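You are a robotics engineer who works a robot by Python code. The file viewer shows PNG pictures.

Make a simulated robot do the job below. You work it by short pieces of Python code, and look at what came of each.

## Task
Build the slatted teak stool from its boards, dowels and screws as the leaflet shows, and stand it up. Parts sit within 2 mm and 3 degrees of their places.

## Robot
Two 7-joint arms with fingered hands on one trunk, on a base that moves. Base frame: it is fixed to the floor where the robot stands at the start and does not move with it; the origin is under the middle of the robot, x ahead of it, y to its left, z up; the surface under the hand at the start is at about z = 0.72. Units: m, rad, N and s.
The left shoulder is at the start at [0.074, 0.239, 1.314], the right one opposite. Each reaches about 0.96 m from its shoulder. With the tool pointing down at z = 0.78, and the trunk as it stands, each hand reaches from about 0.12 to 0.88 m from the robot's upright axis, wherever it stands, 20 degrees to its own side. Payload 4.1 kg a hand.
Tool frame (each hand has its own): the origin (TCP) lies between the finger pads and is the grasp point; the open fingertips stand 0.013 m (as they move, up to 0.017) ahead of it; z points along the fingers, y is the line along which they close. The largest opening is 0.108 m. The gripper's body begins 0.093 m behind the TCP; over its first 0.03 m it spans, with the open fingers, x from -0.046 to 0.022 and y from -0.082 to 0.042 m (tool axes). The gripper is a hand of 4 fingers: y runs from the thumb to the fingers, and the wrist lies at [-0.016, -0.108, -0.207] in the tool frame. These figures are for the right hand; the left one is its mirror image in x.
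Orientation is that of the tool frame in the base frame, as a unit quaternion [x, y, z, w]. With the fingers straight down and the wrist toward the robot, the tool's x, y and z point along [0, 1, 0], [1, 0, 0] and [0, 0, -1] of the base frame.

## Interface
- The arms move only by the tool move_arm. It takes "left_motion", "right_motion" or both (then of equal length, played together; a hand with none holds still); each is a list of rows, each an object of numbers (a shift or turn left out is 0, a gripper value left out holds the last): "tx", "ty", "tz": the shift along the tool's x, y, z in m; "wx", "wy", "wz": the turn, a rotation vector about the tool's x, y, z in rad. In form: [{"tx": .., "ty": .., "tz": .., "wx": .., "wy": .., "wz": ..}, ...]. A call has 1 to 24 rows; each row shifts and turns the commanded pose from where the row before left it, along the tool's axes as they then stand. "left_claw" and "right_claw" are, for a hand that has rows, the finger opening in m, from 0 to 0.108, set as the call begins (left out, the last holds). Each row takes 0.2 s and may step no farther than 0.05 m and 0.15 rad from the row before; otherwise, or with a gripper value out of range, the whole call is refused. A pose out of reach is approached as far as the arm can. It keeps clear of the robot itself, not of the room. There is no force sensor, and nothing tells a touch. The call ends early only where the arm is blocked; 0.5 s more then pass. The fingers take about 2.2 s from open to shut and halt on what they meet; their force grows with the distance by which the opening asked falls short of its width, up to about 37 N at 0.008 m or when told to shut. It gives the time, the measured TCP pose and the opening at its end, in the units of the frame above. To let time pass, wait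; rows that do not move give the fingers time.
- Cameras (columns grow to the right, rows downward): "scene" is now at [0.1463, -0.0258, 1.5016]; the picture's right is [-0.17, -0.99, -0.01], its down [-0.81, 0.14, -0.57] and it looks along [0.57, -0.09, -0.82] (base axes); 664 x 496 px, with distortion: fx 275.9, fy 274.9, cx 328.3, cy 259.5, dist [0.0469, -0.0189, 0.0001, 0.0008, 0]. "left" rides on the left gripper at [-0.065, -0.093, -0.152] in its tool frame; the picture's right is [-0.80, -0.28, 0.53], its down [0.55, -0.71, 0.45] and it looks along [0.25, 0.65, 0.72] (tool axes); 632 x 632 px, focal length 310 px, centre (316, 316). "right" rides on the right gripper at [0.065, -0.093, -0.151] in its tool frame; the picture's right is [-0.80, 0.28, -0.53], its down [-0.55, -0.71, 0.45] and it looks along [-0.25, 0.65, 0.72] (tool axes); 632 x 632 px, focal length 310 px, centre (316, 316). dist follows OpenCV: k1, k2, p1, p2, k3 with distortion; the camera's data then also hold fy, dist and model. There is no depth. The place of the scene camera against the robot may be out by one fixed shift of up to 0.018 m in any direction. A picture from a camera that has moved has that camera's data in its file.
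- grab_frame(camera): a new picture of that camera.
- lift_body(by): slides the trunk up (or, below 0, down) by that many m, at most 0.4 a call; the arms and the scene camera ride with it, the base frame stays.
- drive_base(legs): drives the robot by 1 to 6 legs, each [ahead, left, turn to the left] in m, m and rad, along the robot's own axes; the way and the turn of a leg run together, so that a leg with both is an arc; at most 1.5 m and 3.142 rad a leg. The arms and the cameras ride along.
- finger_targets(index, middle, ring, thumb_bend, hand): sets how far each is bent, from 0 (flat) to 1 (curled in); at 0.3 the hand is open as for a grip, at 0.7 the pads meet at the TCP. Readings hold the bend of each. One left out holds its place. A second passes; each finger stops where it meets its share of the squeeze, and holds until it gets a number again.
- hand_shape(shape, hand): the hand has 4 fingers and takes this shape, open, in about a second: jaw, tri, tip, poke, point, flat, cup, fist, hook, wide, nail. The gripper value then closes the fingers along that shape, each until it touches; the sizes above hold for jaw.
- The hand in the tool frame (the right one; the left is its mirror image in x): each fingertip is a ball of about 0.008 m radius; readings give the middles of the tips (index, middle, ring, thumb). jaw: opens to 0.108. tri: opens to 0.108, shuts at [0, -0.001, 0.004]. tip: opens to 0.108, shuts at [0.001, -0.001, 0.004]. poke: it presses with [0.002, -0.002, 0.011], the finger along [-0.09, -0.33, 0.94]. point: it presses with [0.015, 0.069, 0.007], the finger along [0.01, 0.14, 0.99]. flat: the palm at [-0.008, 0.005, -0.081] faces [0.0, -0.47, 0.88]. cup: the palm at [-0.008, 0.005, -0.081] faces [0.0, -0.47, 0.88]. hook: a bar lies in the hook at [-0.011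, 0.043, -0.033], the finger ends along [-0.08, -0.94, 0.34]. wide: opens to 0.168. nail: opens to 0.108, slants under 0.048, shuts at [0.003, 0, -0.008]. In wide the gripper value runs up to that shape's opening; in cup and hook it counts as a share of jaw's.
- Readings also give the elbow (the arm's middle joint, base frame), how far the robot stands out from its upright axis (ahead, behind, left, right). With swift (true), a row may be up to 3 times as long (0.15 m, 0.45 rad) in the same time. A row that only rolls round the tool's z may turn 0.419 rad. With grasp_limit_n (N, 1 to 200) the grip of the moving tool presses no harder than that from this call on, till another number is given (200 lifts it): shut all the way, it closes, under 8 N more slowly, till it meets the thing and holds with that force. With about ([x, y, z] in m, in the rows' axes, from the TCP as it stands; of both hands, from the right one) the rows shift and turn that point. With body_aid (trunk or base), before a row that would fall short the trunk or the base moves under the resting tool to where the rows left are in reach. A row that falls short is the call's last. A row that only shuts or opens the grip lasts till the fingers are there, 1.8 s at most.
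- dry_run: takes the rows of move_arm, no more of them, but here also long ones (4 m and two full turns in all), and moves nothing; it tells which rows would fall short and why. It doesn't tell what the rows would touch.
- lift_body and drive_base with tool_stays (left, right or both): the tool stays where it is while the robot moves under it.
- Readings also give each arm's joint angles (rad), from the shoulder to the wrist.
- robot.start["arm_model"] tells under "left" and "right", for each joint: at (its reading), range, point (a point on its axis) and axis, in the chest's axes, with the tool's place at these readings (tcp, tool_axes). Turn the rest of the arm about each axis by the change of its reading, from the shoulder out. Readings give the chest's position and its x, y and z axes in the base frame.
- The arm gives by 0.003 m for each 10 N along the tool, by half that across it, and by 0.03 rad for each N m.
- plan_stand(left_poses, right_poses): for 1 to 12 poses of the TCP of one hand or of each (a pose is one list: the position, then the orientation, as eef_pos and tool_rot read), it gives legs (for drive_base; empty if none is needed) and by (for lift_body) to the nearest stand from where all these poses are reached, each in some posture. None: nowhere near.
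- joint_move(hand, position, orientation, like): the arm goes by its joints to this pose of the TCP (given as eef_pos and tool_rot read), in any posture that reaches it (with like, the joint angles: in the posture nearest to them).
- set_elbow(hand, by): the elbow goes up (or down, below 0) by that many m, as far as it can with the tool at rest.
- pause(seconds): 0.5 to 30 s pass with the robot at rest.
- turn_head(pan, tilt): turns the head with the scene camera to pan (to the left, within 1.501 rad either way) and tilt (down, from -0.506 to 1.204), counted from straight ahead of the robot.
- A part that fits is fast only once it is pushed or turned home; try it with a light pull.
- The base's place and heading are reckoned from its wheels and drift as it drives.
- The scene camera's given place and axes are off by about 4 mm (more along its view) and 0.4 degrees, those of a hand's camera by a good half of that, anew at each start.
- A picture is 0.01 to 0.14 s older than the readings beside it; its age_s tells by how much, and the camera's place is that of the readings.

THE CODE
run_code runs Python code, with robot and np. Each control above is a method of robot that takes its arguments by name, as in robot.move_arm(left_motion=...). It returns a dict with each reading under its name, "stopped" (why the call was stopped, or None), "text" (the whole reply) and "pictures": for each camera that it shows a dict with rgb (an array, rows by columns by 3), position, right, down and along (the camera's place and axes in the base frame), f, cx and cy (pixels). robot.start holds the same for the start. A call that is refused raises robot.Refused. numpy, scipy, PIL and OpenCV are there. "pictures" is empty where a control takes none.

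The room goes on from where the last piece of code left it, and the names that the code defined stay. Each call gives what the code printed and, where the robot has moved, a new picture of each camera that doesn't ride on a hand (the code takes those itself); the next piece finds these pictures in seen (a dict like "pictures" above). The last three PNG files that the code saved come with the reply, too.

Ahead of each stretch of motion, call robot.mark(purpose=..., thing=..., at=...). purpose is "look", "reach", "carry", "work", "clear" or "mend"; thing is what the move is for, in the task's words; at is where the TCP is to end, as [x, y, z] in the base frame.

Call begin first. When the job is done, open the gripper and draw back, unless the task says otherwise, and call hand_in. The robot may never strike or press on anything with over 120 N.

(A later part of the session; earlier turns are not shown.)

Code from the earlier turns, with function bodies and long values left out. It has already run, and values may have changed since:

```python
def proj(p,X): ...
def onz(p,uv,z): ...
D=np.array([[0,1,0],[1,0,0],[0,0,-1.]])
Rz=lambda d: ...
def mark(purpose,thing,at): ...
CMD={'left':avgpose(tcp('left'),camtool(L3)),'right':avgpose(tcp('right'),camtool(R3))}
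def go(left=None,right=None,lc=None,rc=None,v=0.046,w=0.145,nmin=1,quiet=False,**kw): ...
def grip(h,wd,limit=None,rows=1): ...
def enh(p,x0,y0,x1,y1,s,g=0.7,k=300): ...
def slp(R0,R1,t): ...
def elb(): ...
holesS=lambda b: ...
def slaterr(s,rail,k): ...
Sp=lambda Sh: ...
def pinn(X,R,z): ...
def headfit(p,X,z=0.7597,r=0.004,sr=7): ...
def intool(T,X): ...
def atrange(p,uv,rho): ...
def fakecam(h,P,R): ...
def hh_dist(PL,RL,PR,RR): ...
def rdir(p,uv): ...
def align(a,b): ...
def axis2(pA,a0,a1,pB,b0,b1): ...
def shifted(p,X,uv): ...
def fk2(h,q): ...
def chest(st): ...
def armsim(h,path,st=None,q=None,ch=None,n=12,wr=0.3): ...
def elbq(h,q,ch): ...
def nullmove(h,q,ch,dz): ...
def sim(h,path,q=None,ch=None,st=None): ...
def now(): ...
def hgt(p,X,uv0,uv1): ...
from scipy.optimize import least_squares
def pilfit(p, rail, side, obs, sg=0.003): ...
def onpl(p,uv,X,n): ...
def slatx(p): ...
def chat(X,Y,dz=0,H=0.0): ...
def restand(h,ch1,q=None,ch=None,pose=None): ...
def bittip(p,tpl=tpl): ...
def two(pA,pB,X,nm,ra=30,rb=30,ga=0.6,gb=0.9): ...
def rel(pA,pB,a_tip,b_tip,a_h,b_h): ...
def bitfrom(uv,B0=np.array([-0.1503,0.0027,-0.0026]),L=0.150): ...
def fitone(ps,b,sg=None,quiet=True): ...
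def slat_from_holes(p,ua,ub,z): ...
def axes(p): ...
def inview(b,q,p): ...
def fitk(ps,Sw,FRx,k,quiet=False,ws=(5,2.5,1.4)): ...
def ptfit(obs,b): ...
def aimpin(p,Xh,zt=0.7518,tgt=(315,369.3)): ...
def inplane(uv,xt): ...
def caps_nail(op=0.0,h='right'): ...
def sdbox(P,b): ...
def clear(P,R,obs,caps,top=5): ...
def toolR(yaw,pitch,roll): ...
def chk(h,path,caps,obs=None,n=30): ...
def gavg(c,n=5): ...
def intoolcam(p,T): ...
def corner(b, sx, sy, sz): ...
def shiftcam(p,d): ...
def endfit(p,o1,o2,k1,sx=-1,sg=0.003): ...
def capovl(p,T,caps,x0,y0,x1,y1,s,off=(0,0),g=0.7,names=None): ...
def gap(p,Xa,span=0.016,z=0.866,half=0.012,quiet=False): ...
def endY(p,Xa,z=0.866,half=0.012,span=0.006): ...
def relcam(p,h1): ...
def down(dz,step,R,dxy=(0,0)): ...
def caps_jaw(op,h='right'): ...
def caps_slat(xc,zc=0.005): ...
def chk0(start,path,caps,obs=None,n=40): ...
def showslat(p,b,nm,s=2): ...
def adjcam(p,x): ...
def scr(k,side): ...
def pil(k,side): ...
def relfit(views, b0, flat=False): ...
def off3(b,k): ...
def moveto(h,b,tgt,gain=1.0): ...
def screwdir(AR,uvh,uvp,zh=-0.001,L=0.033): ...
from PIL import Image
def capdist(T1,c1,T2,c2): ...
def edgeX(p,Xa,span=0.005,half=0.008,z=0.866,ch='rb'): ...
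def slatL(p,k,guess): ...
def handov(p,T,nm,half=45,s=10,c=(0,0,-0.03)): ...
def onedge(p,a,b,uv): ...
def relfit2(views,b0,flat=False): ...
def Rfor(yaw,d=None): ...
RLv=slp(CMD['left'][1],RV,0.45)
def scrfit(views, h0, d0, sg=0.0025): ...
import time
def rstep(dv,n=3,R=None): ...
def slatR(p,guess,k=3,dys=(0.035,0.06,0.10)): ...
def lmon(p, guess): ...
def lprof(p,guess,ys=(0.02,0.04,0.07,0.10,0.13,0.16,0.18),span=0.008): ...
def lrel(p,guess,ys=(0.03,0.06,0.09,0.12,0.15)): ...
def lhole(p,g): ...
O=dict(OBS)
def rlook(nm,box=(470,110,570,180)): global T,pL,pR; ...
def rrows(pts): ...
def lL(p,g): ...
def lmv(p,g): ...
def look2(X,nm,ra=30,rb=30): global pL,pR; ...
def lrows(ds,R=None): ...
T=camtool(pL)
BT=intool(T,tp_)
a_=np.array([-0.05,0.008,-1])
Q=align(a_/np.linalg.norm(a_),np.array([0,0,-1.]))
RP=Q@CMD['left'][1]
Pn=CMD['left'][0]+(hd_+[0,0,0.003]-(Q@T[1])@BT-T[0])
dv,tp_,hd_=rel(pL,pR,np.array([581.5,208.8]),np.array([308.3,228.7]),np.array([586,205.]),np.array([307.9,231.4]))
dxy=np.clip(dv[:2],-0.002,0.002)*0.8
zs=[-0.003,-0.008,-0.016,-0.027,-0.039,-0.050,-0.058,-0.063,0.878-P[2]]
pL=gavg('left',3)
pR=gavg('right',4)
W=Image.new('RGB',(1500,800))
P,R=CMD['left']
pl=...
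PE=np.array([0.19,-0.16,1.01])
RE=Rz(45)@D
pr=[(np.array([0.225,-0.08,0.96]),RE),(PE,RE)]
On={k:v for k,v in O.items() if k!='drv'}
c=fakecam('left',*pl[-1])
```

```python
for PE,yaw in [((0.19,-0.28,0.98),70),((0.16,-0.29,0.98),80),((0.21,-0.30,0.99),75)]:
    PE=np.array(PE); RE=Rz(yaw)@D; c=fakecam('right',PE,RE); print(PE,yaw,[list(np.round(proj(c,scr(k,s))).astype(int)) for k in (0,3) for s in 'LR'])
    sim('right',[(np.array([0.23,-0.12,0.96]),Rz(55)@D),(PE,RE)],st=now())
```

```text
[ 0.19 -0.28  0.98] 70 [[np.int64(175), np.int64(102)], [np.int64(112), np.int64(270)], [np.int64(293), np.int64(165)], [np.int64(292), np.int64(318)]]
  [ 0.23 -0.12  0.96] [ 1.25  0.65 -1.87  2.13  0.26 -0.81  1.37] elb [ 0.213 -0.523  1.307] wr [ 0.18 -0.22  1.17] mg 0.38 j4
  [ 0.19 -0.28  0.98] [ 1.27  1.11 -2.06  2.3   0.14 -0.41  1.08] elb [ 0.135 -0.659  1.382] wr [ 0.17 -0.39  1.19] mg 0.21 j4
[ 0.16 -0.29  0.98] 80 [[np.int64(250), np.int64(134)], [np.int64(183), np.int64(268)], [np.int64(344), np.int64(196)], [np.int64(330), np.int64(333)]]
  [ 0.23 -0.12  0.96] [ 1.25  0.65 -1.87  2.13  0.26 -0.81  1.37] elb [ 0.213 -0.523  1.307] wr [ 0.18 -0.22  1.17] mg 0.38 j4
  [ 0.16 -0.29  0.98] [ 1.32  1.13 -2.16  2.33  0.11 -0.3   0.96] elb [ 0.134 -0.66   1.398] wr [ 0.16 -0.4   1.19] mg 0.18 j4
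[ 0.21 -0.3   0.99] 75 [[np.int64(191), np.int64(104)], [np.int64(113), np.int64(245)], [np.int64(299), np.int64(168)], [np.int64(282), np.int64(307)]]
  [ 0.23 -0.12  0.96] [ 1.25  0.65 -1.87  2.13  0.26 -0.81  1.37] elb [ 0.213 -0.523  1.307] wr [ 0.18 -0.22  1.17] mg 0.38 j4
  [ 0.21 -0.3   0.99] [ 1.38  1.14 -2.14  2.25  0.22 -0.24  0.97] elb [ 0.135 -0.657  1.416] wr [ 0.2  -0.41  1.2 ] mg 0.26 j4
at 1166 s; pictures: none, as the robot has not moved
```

```python
R=CMD['left'][1]
pl=[(np.array([0.368,0.176,0.884]),R),(np.array([0.33,0.18,0.908]),R),(np.array([0.27,0.21,0.99]),R)]
PE=np.array([0.20,-0.29,0.98]); RE=Rz(70)@D
pr=[(np.array([0.232,-0.11,0.955]),Rz(54)@D),(PE,RE)]
chk('left',pl,caps_jaw(0.075,'left'),On,n=40); chk('right',pr,caps_nail(0.06),On,n=20); sim('left',pl,st=now())
mark('clear','stool',pl[-1][0])
go(left=pl,right=pr,rc=0.06,v=0.03); elb()
time.sleep(0.5); pL=gavg('left',4); pR=gavg('right',6); ps=gavg('scene',6)
Image.fromarray(pR['rgb']).resize((1264,1264),Image.LANCZOS).save('c6_74.png'); Image.fromarray(pL['rgb']).resize((948,948),Image.LANCZOS).save('c6_75.png')
enh(ps,150,210,420,425,5,0.8).save('c6_76.png')
```

```text
[((13.2, 'f2', 's4'), np.float64(0.36)), ((13.7, 'f2', 's4'), np.float64(0.33)), ((13.7, 'f2', 's4'), np.float64(0.38)), ((15.1, 'f2', 's4'), np.float64(0.41)), ((15.4, 'f2', 's4'), np.float64(0.31)), ((15.5, 'th1', 'yel'), np.float64(0.0))]
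[((39.7, 'th1', 's4'), np.float64(0.0)), ((49.3, 'th1', 's4'), np.float64(0.05)), ((58.5, 'idx1', 's4'), np.float64(0.11)), ((66.8, 'idx1', 's4'), np.float64(0.16)), ((74.4, 'idx1', 's4'), np.float64(0.21)), ((80.8, 'idx1', 's4'), np.float64(0.26))]
  [0.368 0.176 0.884] [ 0.75  1.   -1.9   1.16 -1.82 -1.2   1.62] elb [0.075 0.353 1.202] wr [0.16 0.28 0.89] mg 0.67 j3
  [0.33  0.18  0.908] [ 0.75  1.11 -1.91  1.33 -1.82 -1.21  1.53] elb [0.056 0.379 1.225] wr [0.12 0.29 0.91] mg 0.65 j3
  [0.27 0.21 0.99] [ 0.79  1.38 -1.96  1.66 -1.86 -1.2   1.46] elb [0.01  0.427 1.304] wr [0.06 0.32 0.99] mg 0.61 j3
rows 11 t 1168.8
left tcp [0.2716 0.2118 0.9906] off(mm) [1.6 1.8 0.6] rot(mrad) [-2.  0. -2.] grip 0.0745 q [ 0.79  1.37 -2.    1.62 -1.87 -1.26  1.48]
right tcp [ 0.1985 -0.2933  0.9788] off(mm) [-1.5 -3.3 -1.2] rot(mrad) [-4. -6.  2.] grip 0.0597 q [ 1.25  1.12 -2.05  2.31  0.13 -0.42  1.05]
elbows [0.003 0.395 1.314] [ 0.13  -0.711  1.359]
at 1169 s; pictures: scene, c6_74.png, c6_75.png, c6_76.png
```

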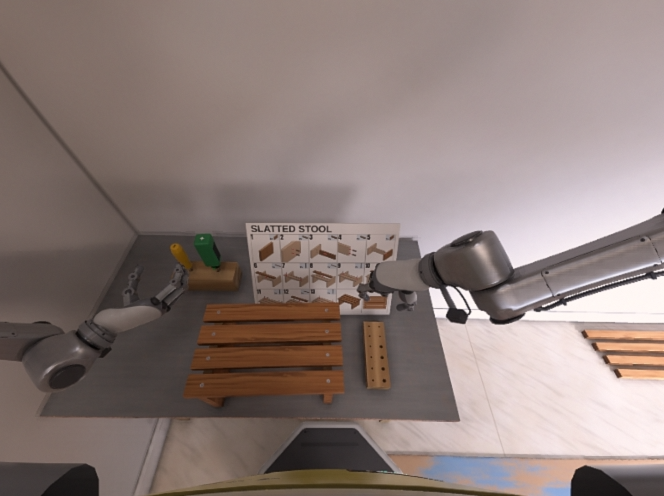

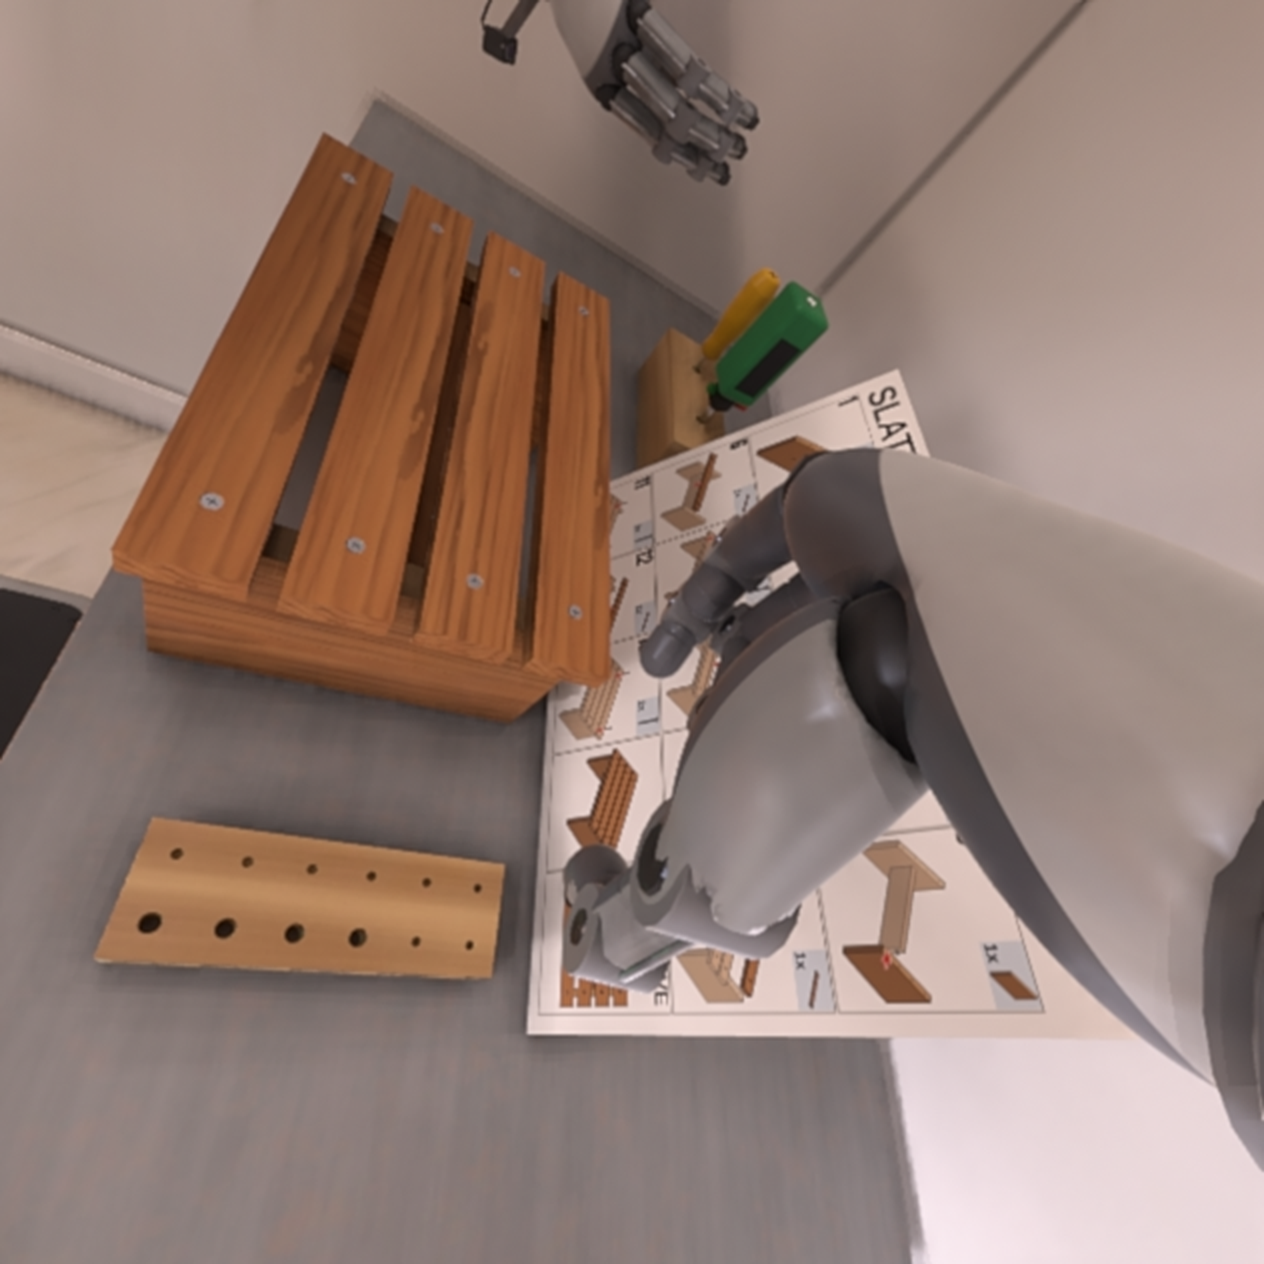

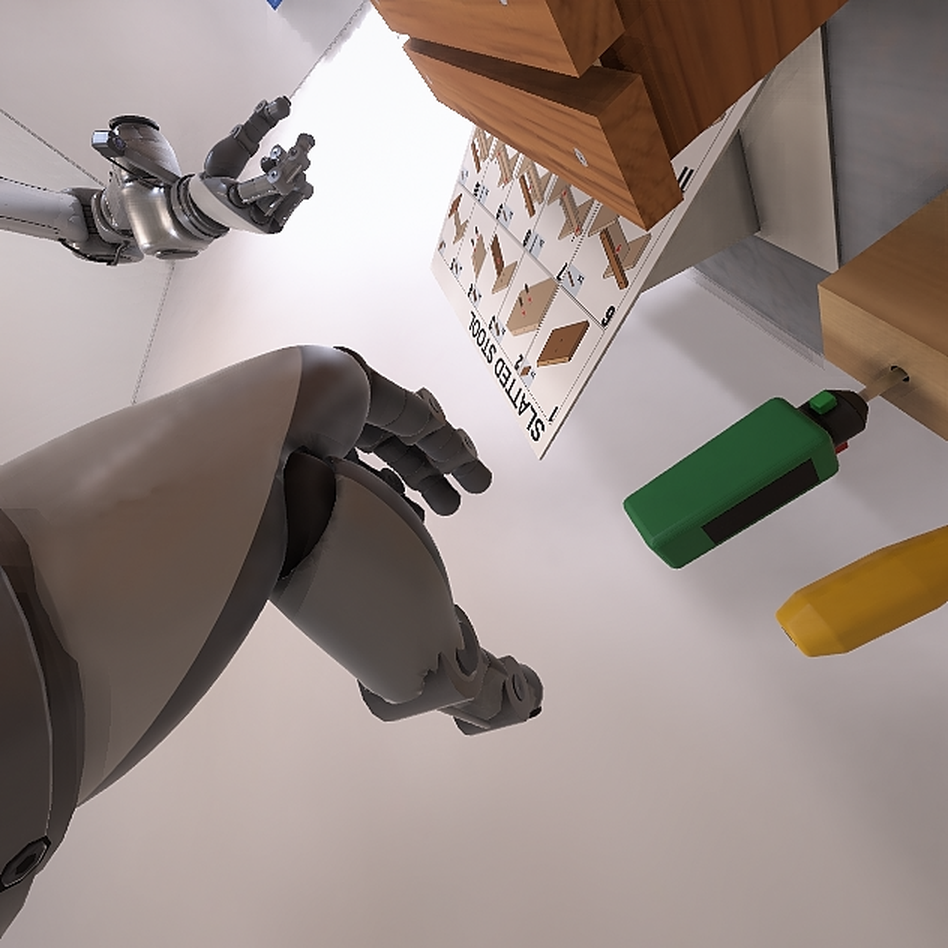

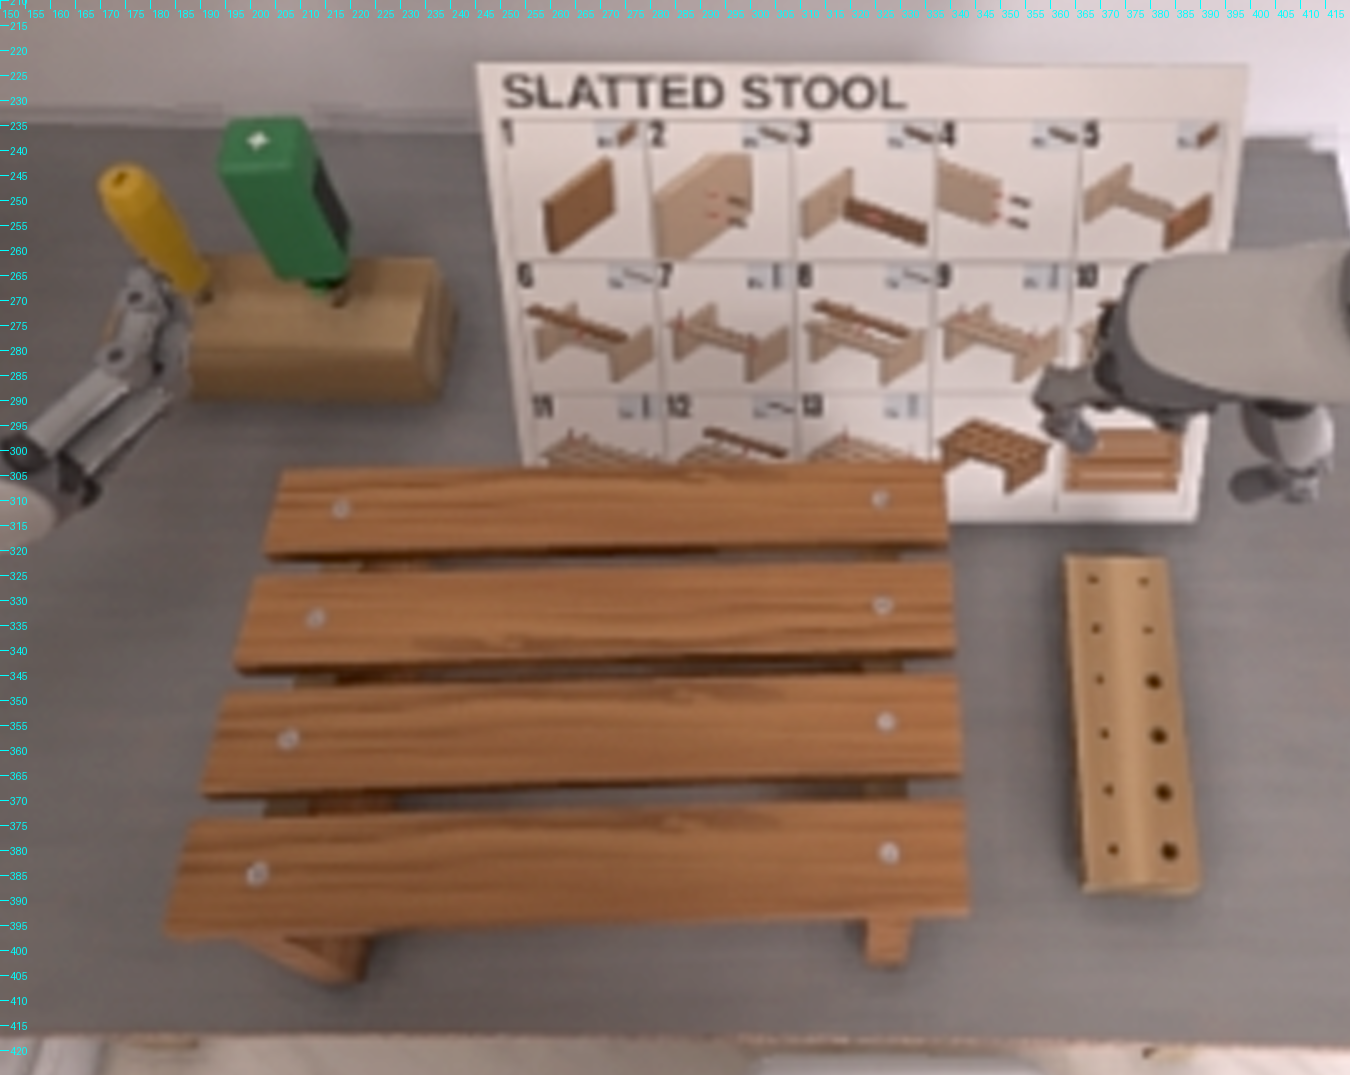

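```python
uvs={(0,'L'):(174,89),(1,'L'):(218,114.5),(2,'L'):(257.5,136),(3,'L'):(291.5,155.5),(0,'R'):(105.5,250.5),(1,'R'):(177.5,272.5),(2,'R'):(237.5,290.5),(3,'R'):(287.5,305.5)}
obs={}
for k,uv in uvs.items():
    X,u,s=headfit(pR,onz(pR,np.array(uv,float),0.866),z=0.866,sr=2); obs[k]=u
def model(x,k):
    c,s=np.cos(x[2]),np.sin(x[2]); a=(k[0]-1.5)*0.058; b=0.1396*(1 if k[1]=='L' else -1)
    return np.array([x[0]+c*a-s*b,x[1]+s*a+c*b,x[3]+x[4]*a+x[5]*b])
f=lambda x:np.concatenate([proj(pR,model(x,k))-u for k,u in obs.items()])
s_=least_squares(f,[0.142,-0.028,0.033,0.866,0,0],x_scale=1e-3); x=s_.x; print(np.round(x,4))
for k,u in obs.items():
    M=model(x,k); print(k,'off mm',np.round((onz(pR,u,M[2])-M)[:2]*1000,2))
ax_=np.array([np.cos(x[2]),np.sin(x[2]),0]); ay_=np.array([-np.sin(x[2]),np.cos(x[2]),0])
for k in range(4):
    o=[]
    for s,sg in (('R',1),('L',-1)):
        M=model(x,(k,s)); A=M+sg*0.03*ay_
        o.append((s,'front',edgeX(pR,A-0.023*ax_,span=0.003,z=M[2],ch='r'),'back',edgeX(pR,A+0.023*ax_,span=0.003,z=M[2],ch='r')))
    M=model(x,(k,'L')); print(k,o,'left end',endY(pR,M+0.0354*ay_,z=M[2],span=0.004))
Wd=Image.new('RGB',(1280,640))
for i,(k,u) in enumerate(obs.items()):
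    u=np.round(u).astype(int); Wd.paste(enh(pR,u[0]-10,u[1]-10,u[0]+10,u[1]+10,16,0.8),((i%4)*320,(i//4)*320))
Wd.save('c6_77.png')
```

```text
[ 0.1422 -0.0296  0.03    0.8704 -0.0006  0.0065]
(0, 'L') off mm [0.05 0.23]
(1, 'L') off mm [-0.02 -0.4 ]
(2, 'L') off mm [ 0.14 -0.09]
(3, 'L') off mm [-0.27  0.38]
(0, 'R') off mm [-0.01  0.04]
(1, 'R') off mm [ 0.01 -0.04]
(2, 'R') off mm [-0.09  0.09]
(3, 'R') off mm [ 0.1  -0.16]
0 [('R', 'front', np.float64(-0.15), 'back', np.float64(-0.15)), ('L', 'front', np.float64(0.5), 'back', np.float64(0.65))] left end -0.8
1 [('R', 'front', np.float64(-0.45), 'back', np.float64(0.15)), ('L', 'front', np.float64(-0.2), 'back', np.float64(0.2))] left end -0.4
2 [('R', 'front', np.float64(-0.25), 'back', np.float64(0.4)), ('L', 'front', np.float64(-0.3), 'back', np.float64(-0.05))] left end -0.1
3 [('R', 'front', np.float64(-0.3), 'back', np.float64(2.35)), ('L', 'front', np.float64(-0.1), 'back', np.float64(0.75))] left end 0.4
at 1169 s; pictures: c6_77.png
```

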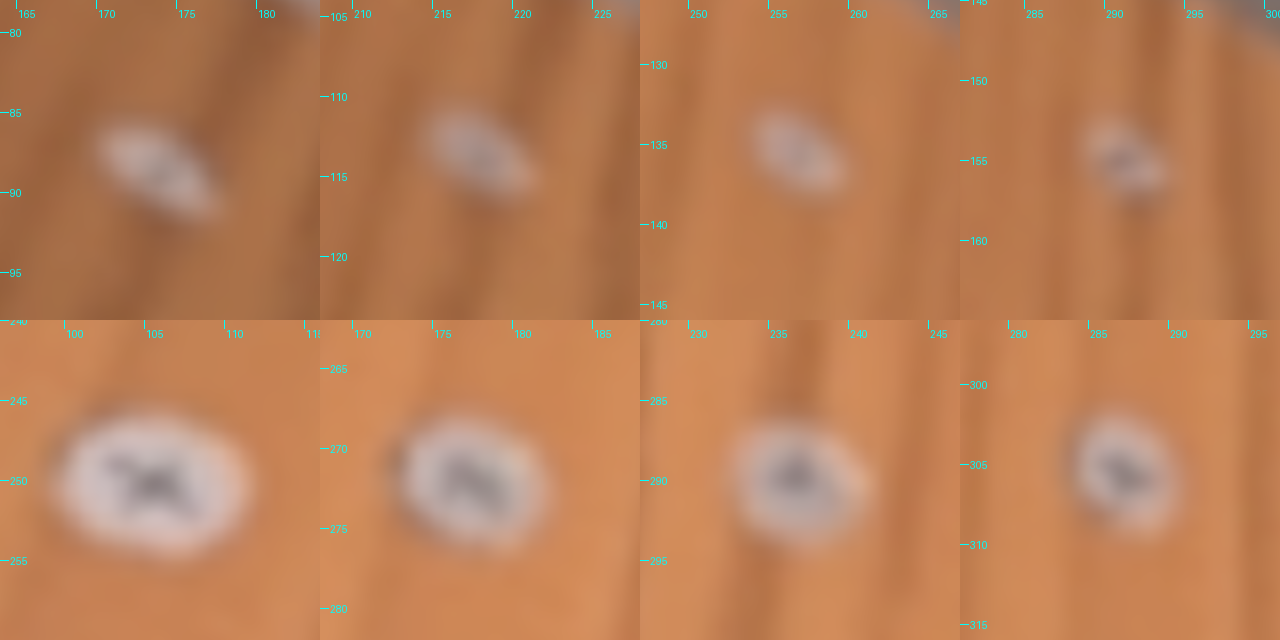

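```python
M=model(x,(3,'R'))
for dy in (-0.015,0.0,0.03,0.06,0.10,0.15,0.20):
    A=M+dy*ay_; print(dy,'front',edgeX(pR,A-0.023*ax_,span=0.003,z=M[2],ch='r'),'back (colour)',edgeX(pR,A+0.023*ax_,span=0.003,z=M[2]))
from PIL import ImageDraw
im=enh(pR,250,220,330,350,8,0.8); d_=ImageDraw.Draw(im)
for sg in (-1,1):
    for dy in np.linspace(-0.035,0.12,14):
        u=proj(pR,M+dy*ay_+sg*0.023*ax_); q=((u[0]-250+0.5)*8,(u[1]-220+0.5)*8); d_.ellipse([q[0]-2,q[1]-2,q[0]+2,q[1]+2],fill=(0,255,0))
im.save('c6_78.png')
```

```text
-0.015 front -0.6 back (colour) -0.75
0.0 front -0.55 back (colour) -0.45
0.03 front -0.3 back (colour) -0.2
0.06 front -0.2 back (colour) -0.05
0.1 front 0.05 back (colour) 0.3
0.15 front 0.45 back (colour) 0.8
0.2 front 0.2 back (colour) 1.25
at 1169 s; pictures: c6_78.png
```

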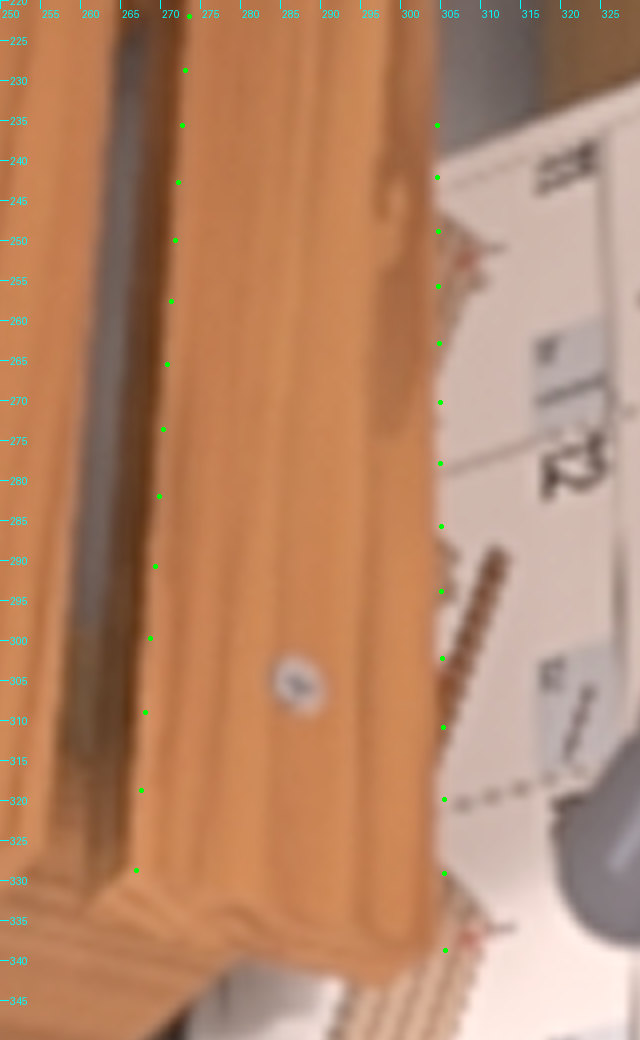

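Request:
hand_in()

```text
Handed in.
```

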